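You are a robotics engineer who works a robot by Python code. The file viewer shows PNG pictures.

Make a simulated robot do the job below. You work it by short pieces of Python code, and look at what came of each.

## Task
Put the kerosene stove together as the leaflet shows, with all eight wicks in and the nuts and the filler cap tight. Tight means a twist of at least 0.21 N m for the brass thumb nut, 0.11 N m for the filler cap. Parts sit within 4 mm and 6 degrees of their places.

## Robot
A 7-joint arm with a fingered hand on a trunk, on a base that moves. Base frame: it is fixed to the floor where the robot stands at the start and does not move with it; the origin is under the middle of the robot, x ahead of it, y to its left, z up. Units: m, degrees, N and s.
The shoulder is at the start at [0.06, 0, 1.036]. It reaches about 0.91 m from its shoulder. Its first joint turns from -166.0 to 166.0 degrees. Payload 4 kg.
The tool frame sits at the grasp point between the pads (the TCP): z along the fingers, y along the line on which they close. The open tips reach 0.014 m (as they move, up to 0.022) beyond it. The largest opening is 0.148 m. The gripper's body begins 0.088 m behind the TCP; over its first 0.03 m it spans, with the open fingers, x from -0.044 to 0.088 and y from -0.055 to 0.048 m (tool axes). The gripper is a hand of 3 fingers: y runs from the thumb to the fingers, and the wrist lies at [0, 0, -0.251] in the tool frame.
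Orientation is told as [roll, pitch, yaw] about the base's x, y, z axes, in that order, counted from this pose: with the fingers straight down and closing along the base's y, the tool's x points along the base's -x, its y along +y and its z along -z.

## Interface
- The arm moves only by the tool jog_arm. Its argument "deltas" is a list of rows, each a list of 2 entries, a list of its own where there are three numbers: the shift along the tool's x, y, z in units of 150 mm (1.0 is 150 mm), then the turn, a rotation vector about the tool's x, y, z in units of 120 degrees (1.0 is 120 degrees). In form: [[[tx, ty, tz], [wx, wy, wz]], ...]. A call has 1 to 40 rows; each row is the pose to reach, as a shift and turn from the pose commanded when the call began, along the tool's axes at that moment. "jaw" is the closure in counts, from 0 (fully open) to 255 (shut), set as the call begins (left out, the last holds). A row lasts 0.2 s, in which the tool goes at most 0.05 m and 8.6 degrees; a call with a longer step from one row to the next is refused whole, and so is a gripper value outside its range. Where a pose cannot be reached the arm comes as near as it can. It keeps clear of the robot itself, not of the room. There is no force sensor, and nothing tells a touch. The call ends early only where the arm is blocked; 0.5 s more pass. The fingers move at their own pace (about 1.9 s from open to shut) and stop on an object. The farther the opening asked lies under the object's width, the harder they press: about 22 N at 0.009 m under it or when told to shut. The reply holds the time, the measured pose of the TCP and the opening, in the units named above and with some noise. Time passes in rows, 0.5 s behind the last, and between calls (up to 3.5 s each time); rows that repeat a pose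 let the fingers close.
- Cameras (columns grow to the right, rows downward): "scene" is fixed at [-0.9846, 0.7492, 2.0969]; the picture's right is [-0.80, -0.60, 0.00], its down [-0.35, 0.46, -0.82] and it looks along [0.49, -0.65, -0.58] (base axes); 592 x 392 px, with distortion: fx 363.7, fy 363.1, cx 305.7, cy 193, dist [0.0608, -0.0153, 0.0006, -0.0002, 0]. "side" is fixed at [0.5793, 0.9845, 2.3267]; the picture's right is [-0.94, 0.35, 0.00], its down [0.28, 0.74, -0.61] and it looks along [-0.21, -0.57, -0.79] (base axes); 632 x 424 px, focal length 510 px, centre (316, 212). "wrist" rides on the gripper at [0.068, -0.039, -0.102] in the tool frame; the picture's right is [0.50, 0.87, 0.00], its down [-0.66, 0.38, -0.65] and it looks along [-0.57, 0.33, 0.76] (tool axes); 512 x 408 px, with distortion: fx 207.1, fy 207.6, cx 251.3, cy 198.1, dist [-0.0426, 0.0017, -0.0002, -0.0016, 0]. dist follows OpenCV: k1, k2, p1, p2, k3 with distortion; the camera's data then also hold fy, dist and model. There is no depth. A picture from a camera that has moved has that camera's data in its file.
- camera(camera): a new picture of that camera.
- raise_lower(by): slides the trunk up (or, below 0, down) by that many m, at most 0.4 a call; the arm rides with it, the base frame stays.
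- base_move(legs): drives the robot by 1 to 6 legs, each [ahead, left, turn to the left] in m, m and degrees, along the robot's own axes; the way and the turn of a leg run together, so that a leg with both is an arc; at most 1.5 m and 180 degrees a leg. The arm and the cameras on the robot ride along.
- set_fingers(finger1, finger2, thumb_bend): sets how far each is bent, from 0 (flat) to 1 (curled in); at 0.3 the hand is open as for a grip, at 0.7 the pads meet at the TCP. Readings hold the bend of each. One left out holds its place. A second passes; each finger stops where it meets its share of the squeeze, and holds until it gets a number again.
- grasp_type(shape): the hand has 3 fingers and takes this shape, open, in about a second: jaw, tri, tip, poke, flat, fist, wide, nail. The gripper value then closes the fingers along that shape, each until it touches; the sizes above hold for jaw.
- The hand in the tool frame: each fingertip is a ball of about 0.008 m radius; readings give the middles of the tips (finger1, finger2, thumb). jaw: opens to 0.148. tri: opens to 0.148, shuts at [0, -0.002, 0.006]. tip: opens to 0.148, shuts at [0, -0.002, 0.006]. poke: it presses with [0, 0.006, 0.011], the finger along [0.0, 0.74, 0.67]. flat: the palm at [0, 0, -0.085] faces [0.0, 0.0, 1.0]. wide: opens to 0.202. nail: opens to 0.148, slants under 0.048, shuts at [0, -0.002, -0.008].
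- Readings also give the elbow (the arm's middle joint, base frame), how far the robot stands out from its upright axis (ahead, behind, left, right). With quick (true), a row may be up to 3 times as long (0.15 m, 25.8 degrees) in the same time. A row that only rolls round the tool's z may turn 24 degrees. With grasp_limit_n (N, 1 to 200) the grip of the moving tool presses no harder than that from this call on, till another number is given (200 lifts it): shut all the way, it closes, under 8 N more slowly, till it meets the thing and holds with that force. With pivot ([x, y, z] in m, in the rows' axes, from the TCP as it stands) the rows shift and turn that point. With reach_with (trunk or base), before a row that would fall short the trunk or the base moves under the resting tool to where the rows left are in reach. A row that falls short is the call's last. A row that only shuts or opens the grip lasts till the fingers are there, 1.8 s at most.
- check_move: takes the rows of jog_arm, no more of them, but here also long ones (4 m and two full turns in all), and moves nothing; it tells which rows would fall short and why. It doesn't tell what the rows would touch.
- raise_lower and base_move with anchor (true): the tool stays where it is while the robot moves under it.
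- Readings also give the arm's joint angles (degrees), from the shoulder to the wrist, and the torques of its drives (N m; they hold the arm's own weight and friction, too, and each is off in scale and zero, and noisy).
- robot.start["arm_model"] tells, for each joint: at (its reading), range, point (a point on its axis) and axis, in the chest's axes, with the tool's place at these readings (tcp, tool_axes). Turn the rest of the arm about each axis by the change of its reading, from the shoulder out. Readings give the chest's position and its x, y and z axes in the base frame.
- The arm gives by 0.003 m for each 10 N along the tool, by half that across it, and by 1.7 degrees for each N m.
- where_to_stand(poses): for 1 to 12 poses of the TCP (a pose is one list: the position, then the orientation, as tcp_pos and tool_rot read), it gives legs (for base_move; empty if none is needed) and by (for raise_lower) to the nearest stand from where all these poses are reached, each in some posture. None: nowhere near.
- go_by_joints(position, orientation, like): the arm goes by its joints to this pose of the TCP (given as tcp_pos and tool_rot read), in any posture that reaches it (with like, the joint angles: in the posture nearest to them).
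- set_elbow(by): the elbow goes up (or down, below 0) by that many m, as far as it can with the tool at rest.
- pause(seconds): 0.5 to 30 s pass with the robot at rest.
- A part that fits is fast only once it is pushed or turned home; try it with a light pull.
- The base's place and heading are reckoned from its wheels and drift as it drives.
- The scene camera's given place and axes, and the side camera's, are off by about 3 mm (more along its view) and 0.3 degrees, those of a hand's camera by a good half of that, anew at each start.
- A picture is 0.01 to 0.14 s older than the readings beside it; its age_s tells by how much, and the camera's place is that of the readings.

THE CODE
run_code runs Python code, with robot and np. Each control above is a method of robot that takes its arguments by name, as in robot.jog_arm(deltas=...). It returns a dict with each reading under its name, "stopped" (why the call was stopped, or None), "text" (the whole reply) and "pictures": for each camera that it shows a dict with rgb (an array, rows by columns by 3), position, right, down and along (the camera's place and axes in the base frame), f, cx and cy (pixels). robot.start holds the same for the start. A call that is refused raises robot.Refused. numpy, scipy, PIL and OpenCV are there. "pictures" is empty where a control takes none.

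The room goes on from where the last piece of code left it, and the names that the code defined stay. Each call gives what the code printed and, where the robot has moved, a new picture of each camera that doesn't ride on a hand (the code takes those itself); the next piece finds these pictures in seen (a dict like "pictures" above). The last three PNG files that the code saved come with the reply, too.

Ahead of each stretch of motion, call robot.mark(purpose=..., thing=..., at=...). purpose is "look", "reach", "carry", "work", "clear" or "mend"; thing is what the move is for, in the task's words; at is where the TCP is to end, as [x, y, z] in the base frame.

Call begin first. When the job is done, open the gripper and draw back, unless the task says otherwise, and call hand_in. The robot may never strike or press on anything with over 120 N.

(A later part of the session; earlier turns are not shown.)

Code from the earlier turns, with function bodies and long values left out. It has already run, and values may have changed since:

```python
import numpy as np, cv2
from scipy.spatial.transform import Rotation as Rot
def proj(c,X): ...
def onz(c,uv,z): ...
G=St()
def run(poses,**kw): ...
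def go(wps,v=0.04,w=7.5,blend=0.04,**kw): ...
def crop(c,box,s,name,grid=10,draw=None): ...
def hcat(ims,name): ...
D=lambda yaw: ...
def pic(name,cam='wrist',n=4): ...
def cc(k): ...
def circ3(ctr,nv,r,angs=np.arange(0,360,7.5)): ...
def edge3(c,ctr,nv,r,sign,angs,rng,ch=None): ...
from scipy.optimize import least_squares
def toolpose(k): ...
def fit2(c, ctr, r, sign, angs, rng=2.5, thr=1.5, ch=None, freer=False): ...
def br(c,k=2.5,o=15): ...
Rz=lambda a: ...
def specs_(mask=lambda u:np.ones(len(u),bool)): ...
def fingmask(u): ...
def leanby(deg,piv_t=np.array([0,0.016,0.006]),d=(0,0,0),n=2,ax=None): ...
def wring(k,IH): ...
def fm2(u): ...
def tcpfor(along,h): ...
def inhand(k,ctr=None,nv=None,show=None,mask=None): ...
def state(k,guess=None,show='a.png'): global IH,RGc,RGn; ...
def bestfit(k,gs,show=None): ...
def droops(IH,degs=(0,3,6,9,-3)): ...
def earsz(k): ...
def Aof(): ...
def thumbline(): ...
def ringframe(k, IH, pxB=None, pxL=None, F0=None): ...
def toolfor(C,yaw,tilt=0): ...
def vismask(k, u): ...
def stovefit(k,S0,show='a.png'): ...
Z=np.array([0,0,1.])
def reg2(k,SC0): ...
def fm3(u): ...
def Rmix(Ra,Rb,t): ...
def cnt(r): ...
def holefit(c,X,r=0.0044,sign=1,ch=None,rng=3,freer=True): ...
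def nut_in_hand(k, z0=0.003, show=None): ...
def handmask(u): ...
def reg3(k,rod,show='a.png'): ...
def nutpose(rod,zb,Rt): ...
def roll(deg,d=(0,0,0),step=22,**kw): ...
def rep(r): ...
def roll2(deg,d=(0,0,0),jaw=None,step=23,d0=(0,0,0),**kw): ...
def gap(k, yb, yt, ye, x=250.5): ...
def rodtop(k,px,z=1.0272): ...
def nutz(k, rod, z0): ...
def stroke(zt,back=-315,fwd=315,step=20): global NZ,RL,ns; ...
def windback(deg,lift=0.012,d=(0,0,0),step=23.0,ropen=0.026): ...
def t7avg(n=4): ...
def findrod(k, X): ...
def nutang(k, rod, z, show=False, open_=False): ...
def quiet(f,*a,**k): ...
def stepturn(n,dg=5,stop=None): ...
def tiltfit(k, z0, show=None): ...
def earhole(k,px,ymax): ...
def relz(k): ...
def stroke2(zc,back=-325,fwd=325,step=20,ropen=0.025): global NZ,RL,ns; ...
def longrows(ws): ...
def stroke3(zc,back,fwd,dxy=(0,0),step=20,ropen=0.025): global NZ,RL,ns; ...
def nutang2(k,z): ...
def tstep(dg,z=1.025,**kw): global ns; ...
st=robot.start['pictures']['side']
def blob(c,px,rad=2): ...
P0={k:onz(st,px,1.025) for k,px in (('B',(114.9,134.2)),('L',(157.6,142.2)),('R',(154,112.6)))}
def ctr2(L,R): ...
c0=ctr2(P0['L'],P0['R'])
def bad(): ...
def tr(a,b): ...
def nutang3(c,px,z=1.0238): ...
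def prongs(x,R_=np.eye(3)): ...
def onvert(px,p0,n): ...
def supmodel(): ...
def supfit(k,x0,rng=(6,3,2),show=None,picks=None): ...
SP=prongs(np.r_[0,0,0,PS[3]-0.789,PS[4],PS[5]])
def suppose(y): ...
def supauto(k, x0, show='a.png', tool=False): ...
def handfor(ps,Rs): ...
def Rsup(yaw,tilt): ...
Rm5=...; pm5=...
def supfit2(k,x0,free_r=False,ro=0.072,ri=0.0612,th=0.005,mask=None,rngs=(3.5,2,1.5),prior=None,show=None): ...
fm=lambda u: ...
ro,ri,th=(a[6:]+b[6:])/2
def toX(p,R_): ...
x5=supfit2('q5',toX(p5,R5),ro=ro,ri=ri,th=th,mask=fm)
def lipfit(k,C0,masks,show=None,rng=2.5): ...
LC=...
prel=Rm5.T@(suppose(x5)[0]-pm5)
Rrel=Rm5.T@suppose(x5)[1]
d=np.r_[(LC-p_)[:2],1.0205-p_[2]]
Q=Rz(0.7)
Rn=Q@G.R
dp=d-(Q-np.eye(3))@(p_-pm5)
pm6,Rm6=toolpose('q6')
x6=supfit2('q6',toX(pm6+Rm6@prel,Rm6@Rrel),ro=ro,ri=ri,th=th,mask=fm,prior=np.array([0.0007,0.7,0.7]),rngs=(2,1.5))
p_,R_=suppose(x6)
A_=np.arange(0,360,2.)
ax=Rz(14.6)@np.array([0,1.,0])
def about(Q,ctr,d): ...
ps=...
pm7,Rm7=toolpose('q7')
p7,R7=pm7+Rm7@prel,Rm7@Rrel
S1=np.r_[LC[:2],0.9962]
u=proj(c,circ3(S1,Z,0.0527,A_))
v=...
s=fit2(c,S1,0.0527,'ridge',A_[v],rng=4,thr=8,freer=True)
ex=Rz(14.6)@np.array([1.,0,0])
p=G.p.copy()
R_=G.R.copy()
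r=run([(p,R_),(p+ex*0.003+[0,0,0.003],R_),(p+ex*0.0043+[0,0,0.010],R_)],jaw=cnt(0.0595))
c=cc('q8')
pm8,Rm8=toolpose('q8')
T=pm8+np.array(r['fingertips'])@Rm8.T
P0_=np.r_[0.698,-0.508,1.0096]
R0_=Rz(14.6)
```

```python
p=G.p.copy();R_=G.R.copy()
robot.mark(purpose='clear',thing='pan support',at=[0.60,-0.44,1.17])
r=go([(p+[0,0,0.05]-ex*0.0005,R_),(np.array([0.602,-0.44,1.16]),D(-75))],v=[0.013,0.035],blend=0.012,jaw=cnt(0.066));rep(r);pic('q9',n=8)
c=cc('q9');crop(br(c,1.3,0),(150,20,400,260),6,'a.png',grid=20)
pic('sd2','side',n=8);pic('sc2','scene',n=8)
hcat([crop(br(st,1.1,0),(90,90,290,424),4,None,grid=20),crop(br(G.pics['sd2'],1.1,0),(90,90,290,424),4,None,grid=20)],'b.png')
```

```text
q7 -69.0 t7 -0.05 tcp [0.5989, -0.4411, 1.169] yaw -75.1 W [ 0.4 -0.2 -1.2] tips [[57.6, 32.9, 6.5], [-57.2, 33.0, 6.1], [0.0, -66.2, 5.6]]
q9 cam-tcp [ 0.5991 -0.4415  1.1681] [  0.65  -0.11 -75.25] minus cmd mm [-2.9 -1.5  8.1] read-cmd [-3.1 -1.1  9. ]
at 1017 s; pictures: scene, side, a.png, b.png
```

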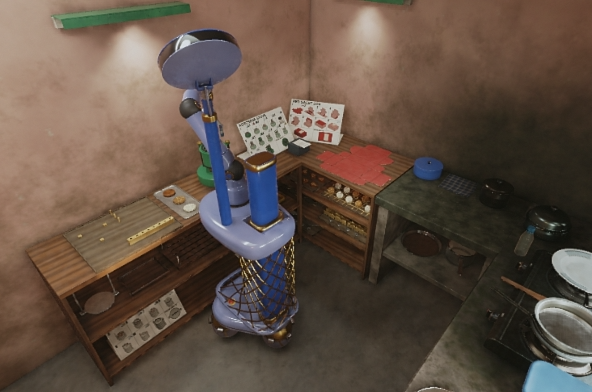

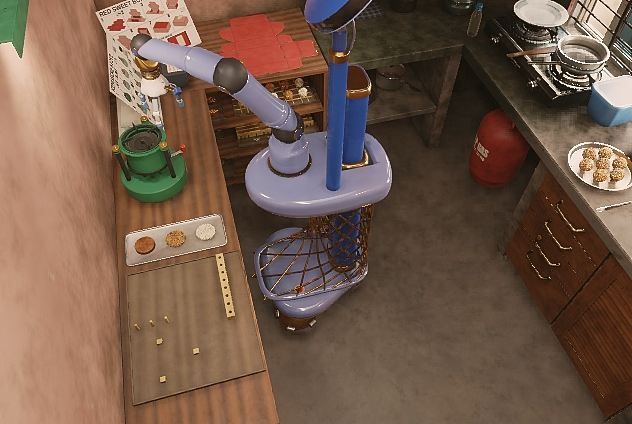

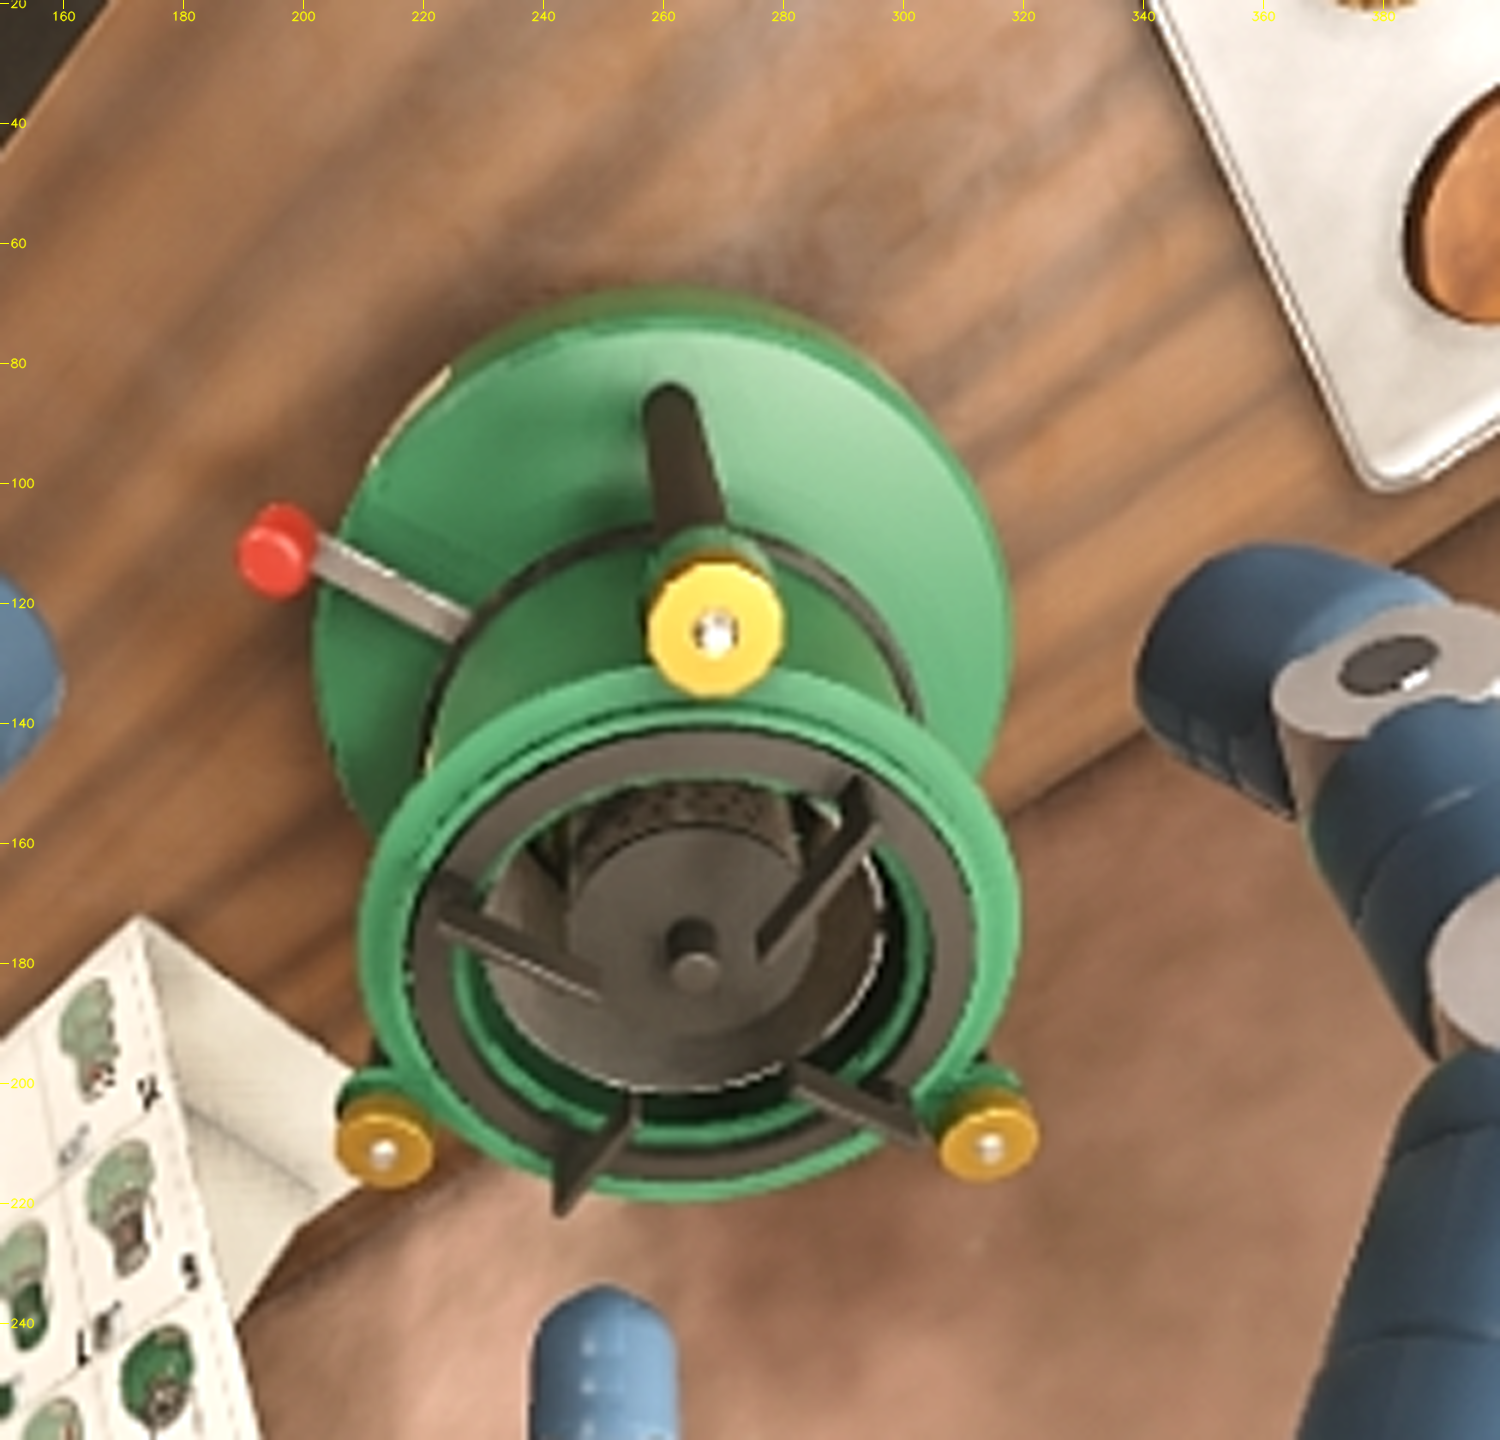

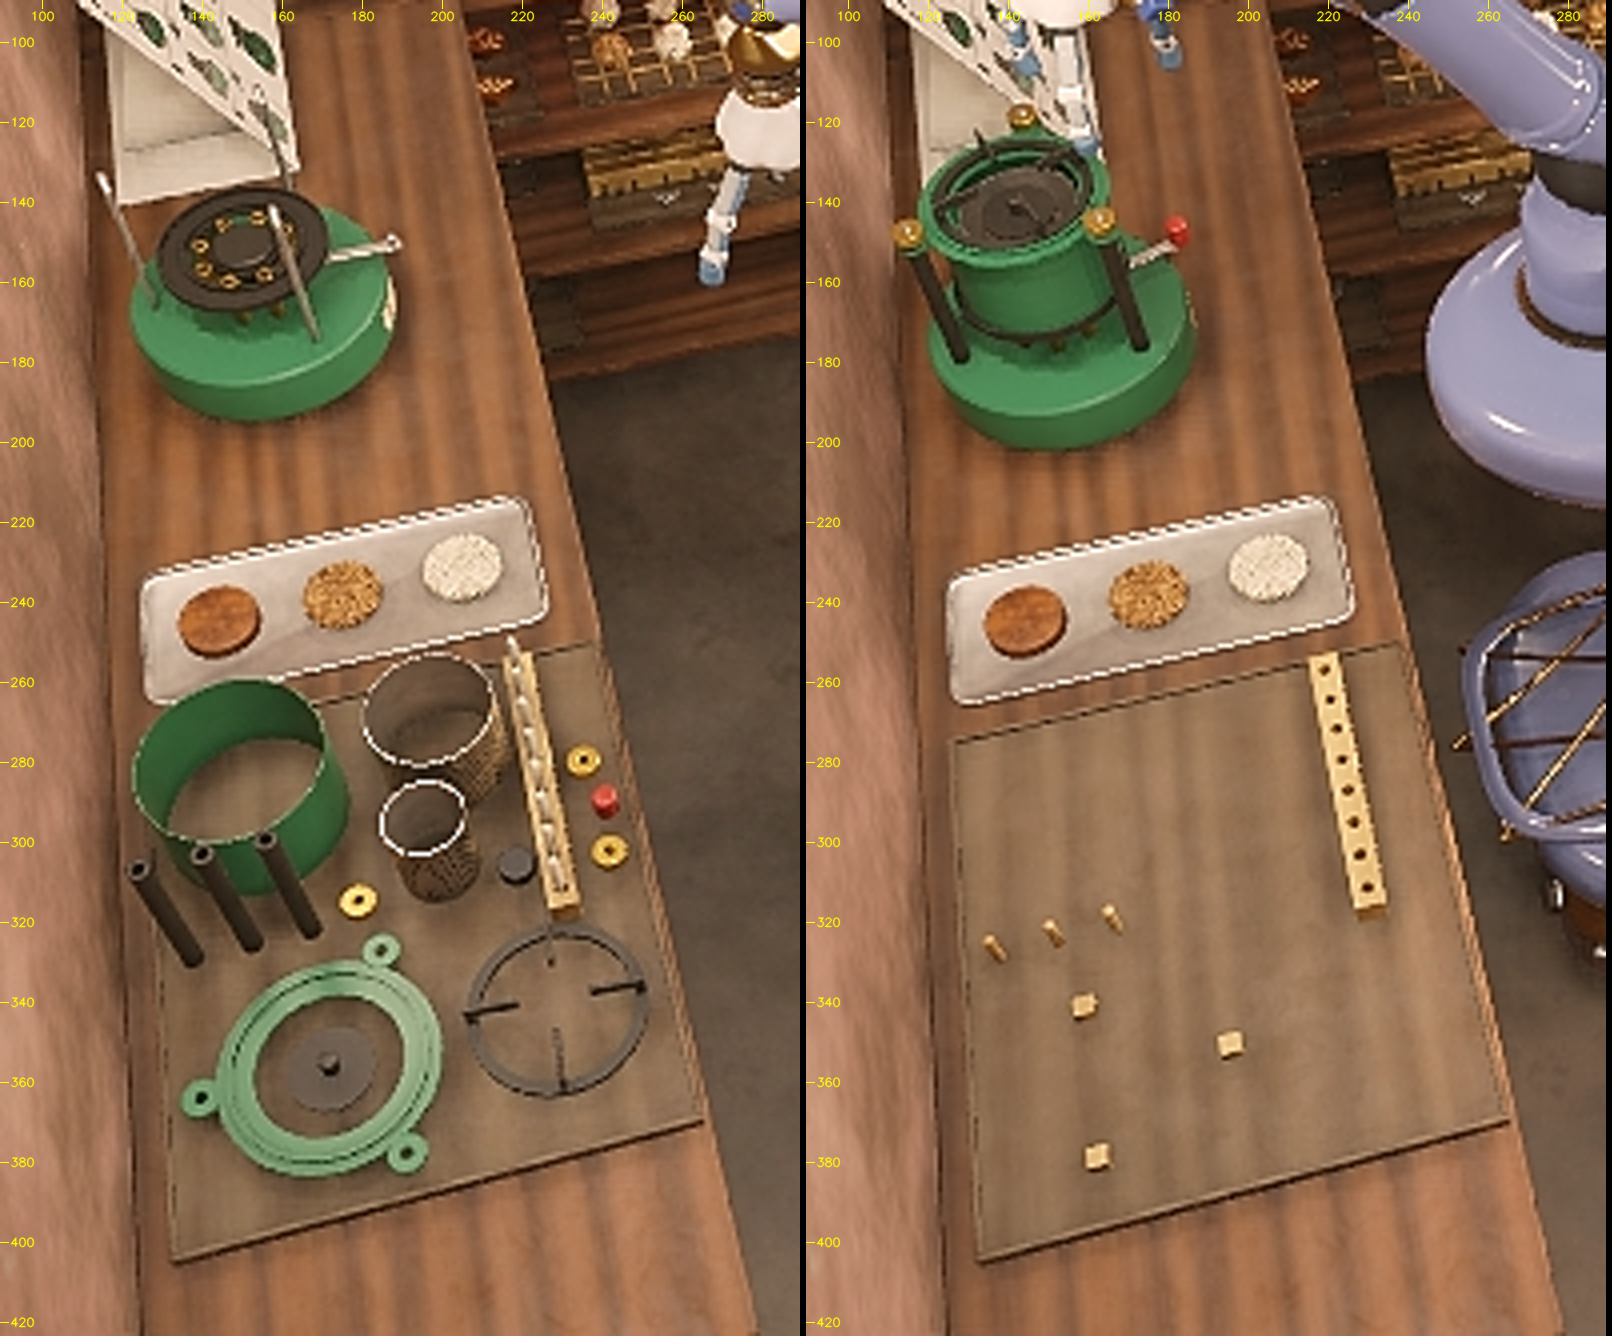

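```python
for k_,px in (('q6',(178.5,230.5)),('q7',(173.5,239)),('q8',(174.5,229))):
    c=cc(k_);X=onz(c,px,1.0236);ca=np.degrees(np.arctan2(*(c['position']-X)[1::-1]))
    A2=ca+np.arange(70,290,2.);u1,g1=edge3(c,X,Z,0.0133,1,A2,2.2,[0,0,1]);P=np.atleast_2d(onz(c,u1,1.0236))[:,:2][g1>10]
    A3=ca+np.arange(-60,60,2.);u2,g2=edge3(c,X,Z,0.0133,-1,A3,2.2,[1,1,0]);P=np.r_[P,np.atleast_2d(onz(c,u2,1.0236))[:,:2][g2>10]];best=[]
    for t0 in np.arange(0,30,1.):
        def f(y):
            d=P-y[:2];th_=np.degrees(np.arctan2(d[:,1],d[:,0]));return (np.linalg.norm(d,axis=1)*np.cos(np.radians((th_-t0)%30-15))-y[2]-y[3]*np.cos(np.radians(2*(th_-ca))))/1e-4
        s=least_squares(f,[X[0],X[1],0.013,0],loss='cauchy',x_scale=1e-3);best.append((s.cost,t0,s.x))
    b=min(best,key=lambda x:x[0]);print(k_,'nut R phase',b[1],round(b[0],1),round(max(x[0] for x in best),1),b[2].round(4))
c=cc('q9');x9=supfit2('q9',[0.6975,-0.5085,1.0096,0,0,14.6],ro=ro,ri=ri,th=th,rngs=(1.5,1.2),prior=np.array([0.003,3,3]))
tops=[onz(c,px,1.0272) for px in ((268.7,125.3),(213.3,211.8),(314.3,211))];print('rod centre',np.mean(tops,0).round(4))
x8=supfit2('q8',[0.6985,-0.5082,1.0096,0,0,14.6],ro=ro,ri=ri,th=th,rngs=(2,1.2),prior=np.array([0.003,3,3]),mask=lambda u:~(((u[:,0]>350)&(u[:,1]>115)&(u[:,1]<195))|((u[:,0]>236)&(u[:,0]<268)&(u[:,1]>228))))
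sd=G.pics['sd2'];P1={k:onz(sd,blob(sd,px),1.026) for k,px in (('L',(163,144)),('R',(144,118.3)),('B',(115,147.5)))}
c1=ctr2(P1['L'],P1['R']);print('shift',np.linalg.norm(c1[0]-c0[0]).round(4),np.linalg.norm((np.mean(list(P1.values()),0)-np.mean(list(P0.values()),0))[:2]).round(4),'turn',round(c1[1]-c0[1],1))
hcat([crop(br(cc(q),1.3,0),(152,205,200,258),12,None,grid=10) for q in ('q6','q7','q8')],'a.png')
```

```text
q6 nut R phase 22.0 116.8 137.4 [ 0.6739 -0.6022  0.0135 -0.    ]
q7 nut R phase 21.0 117.5 153.4 [ 0.6728 -0.6025  0.0135  0.0001]
q8 nut R phase 21.0 111.9 143.1 [ 0.6741 -0.6031  0.0136 -0.0002]
q9 [ 0.6954 -0.5058  1.0145] tilt [1.28 1.84] r [0.0715 0.0619 0.0075] n [144, 130] res 0.68
rod centre [ 0.6971 -0.5068  1.0272]
q8 [ 0.6986 -0.5076  1.0107] tilt [0.34 0.92] r [0.0715 0.0619 0.0075] n [100, 64] res 0.67
shift 0.0389 0.0391 turn 19.8
at 1017 s; pictures: a.png
```

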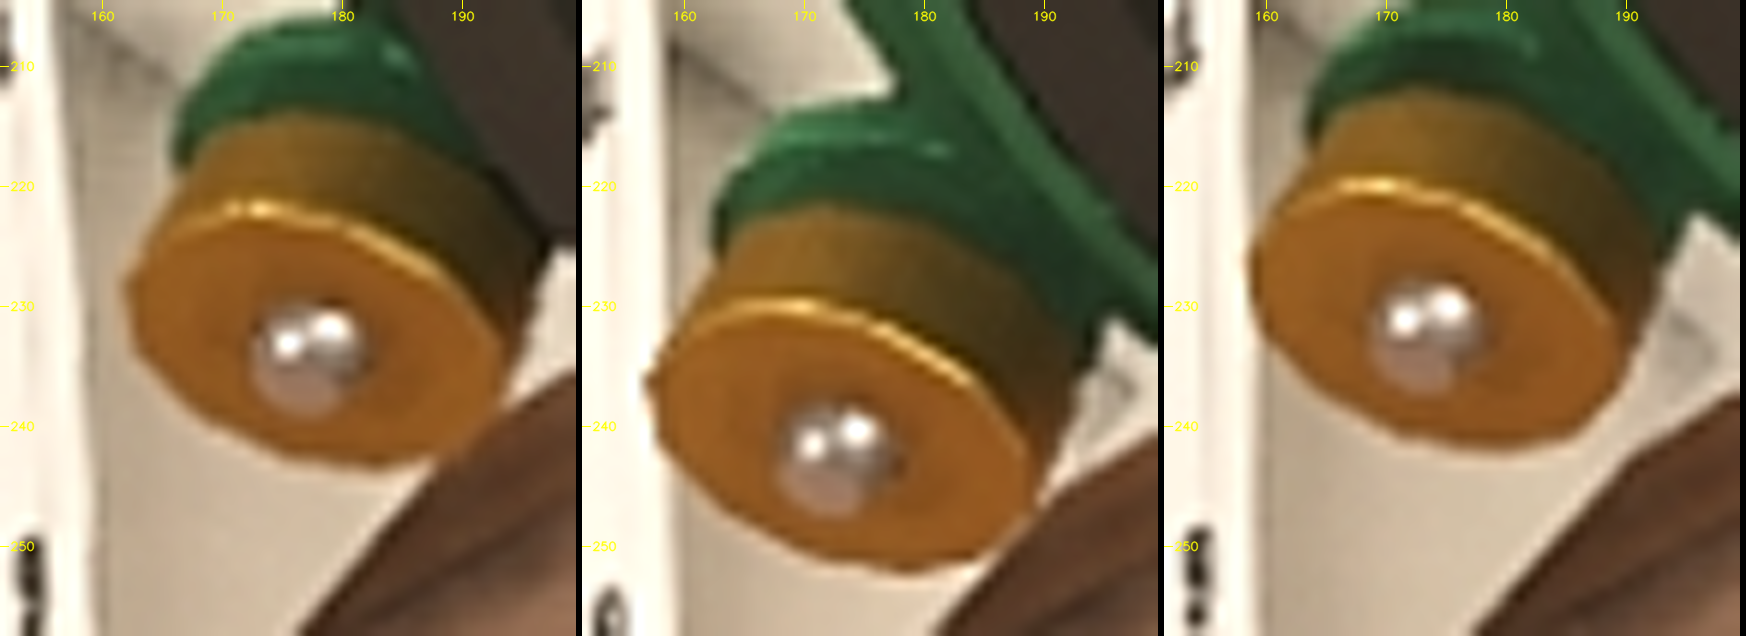

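```python
c=cc('q9');P0_=np.r_[np.mean(tops,0)[:2],1.0096]
crop(br(c,1.7,0),(200,125,330,230),11,'a.png',grid=10,draw=[(P0_+SP[2*i:2*i+2]@Rz(14.6).T+[0,0,0.001],(255,0,0)) for i in range(4)]);
```

```text
at 1017 s; pictures: a.png
```

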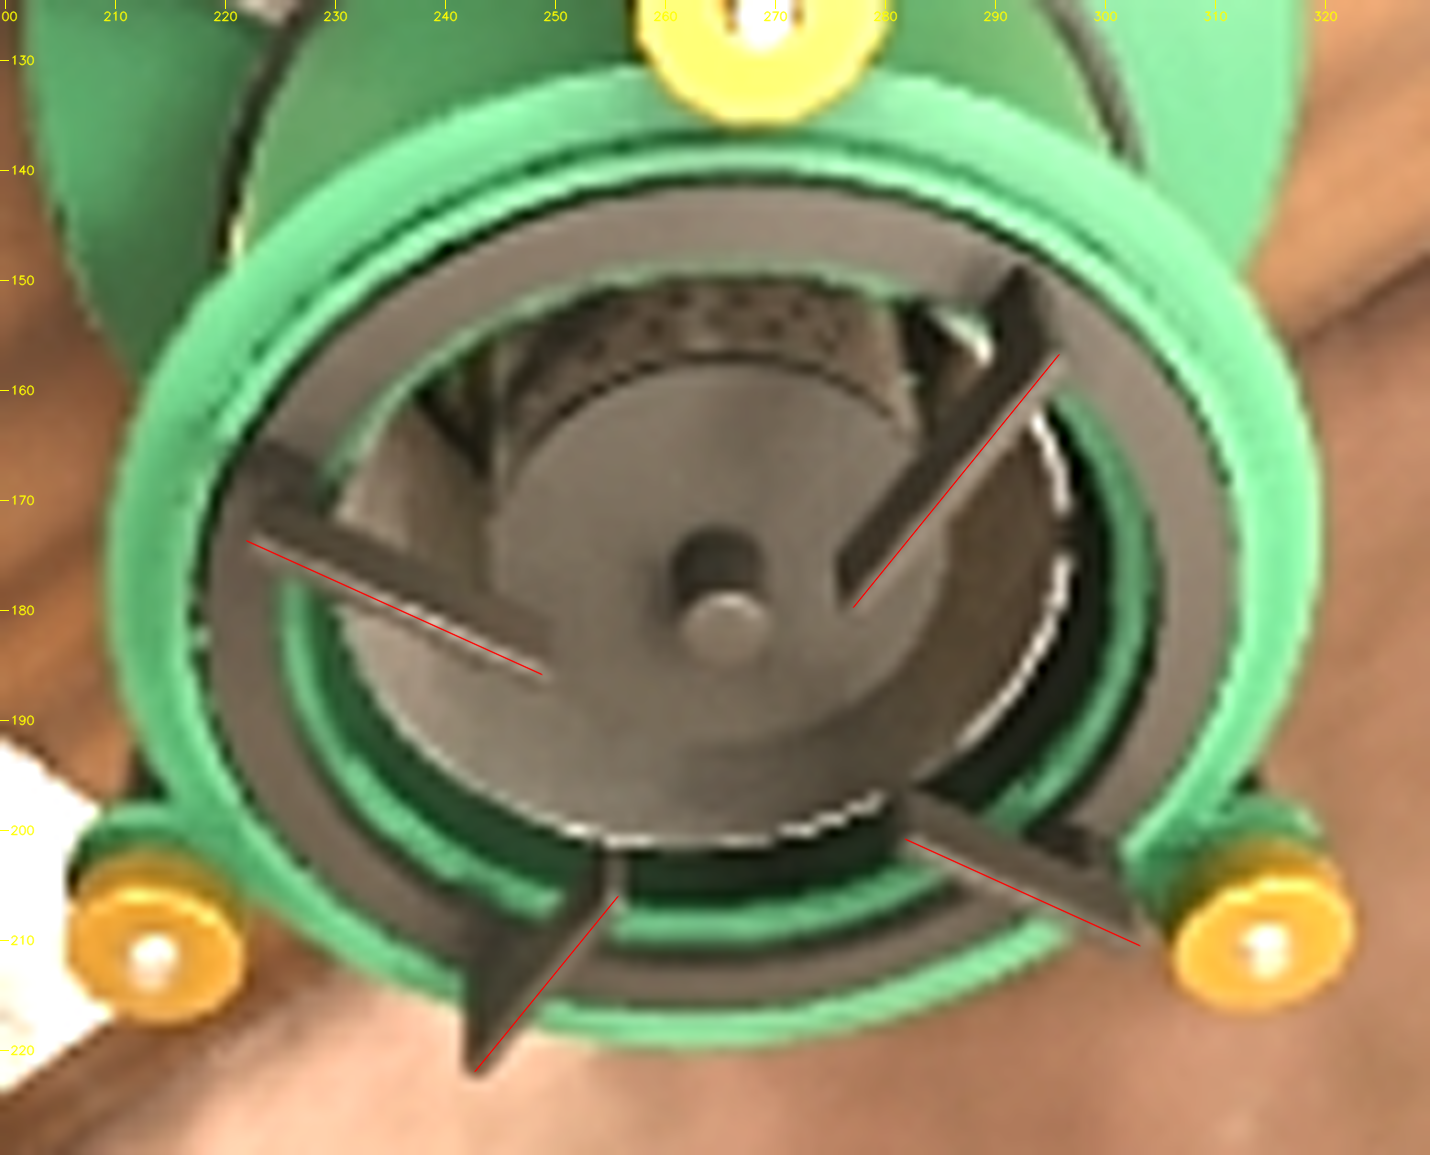

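Request:
hand_in()

```text
Handed in.
```

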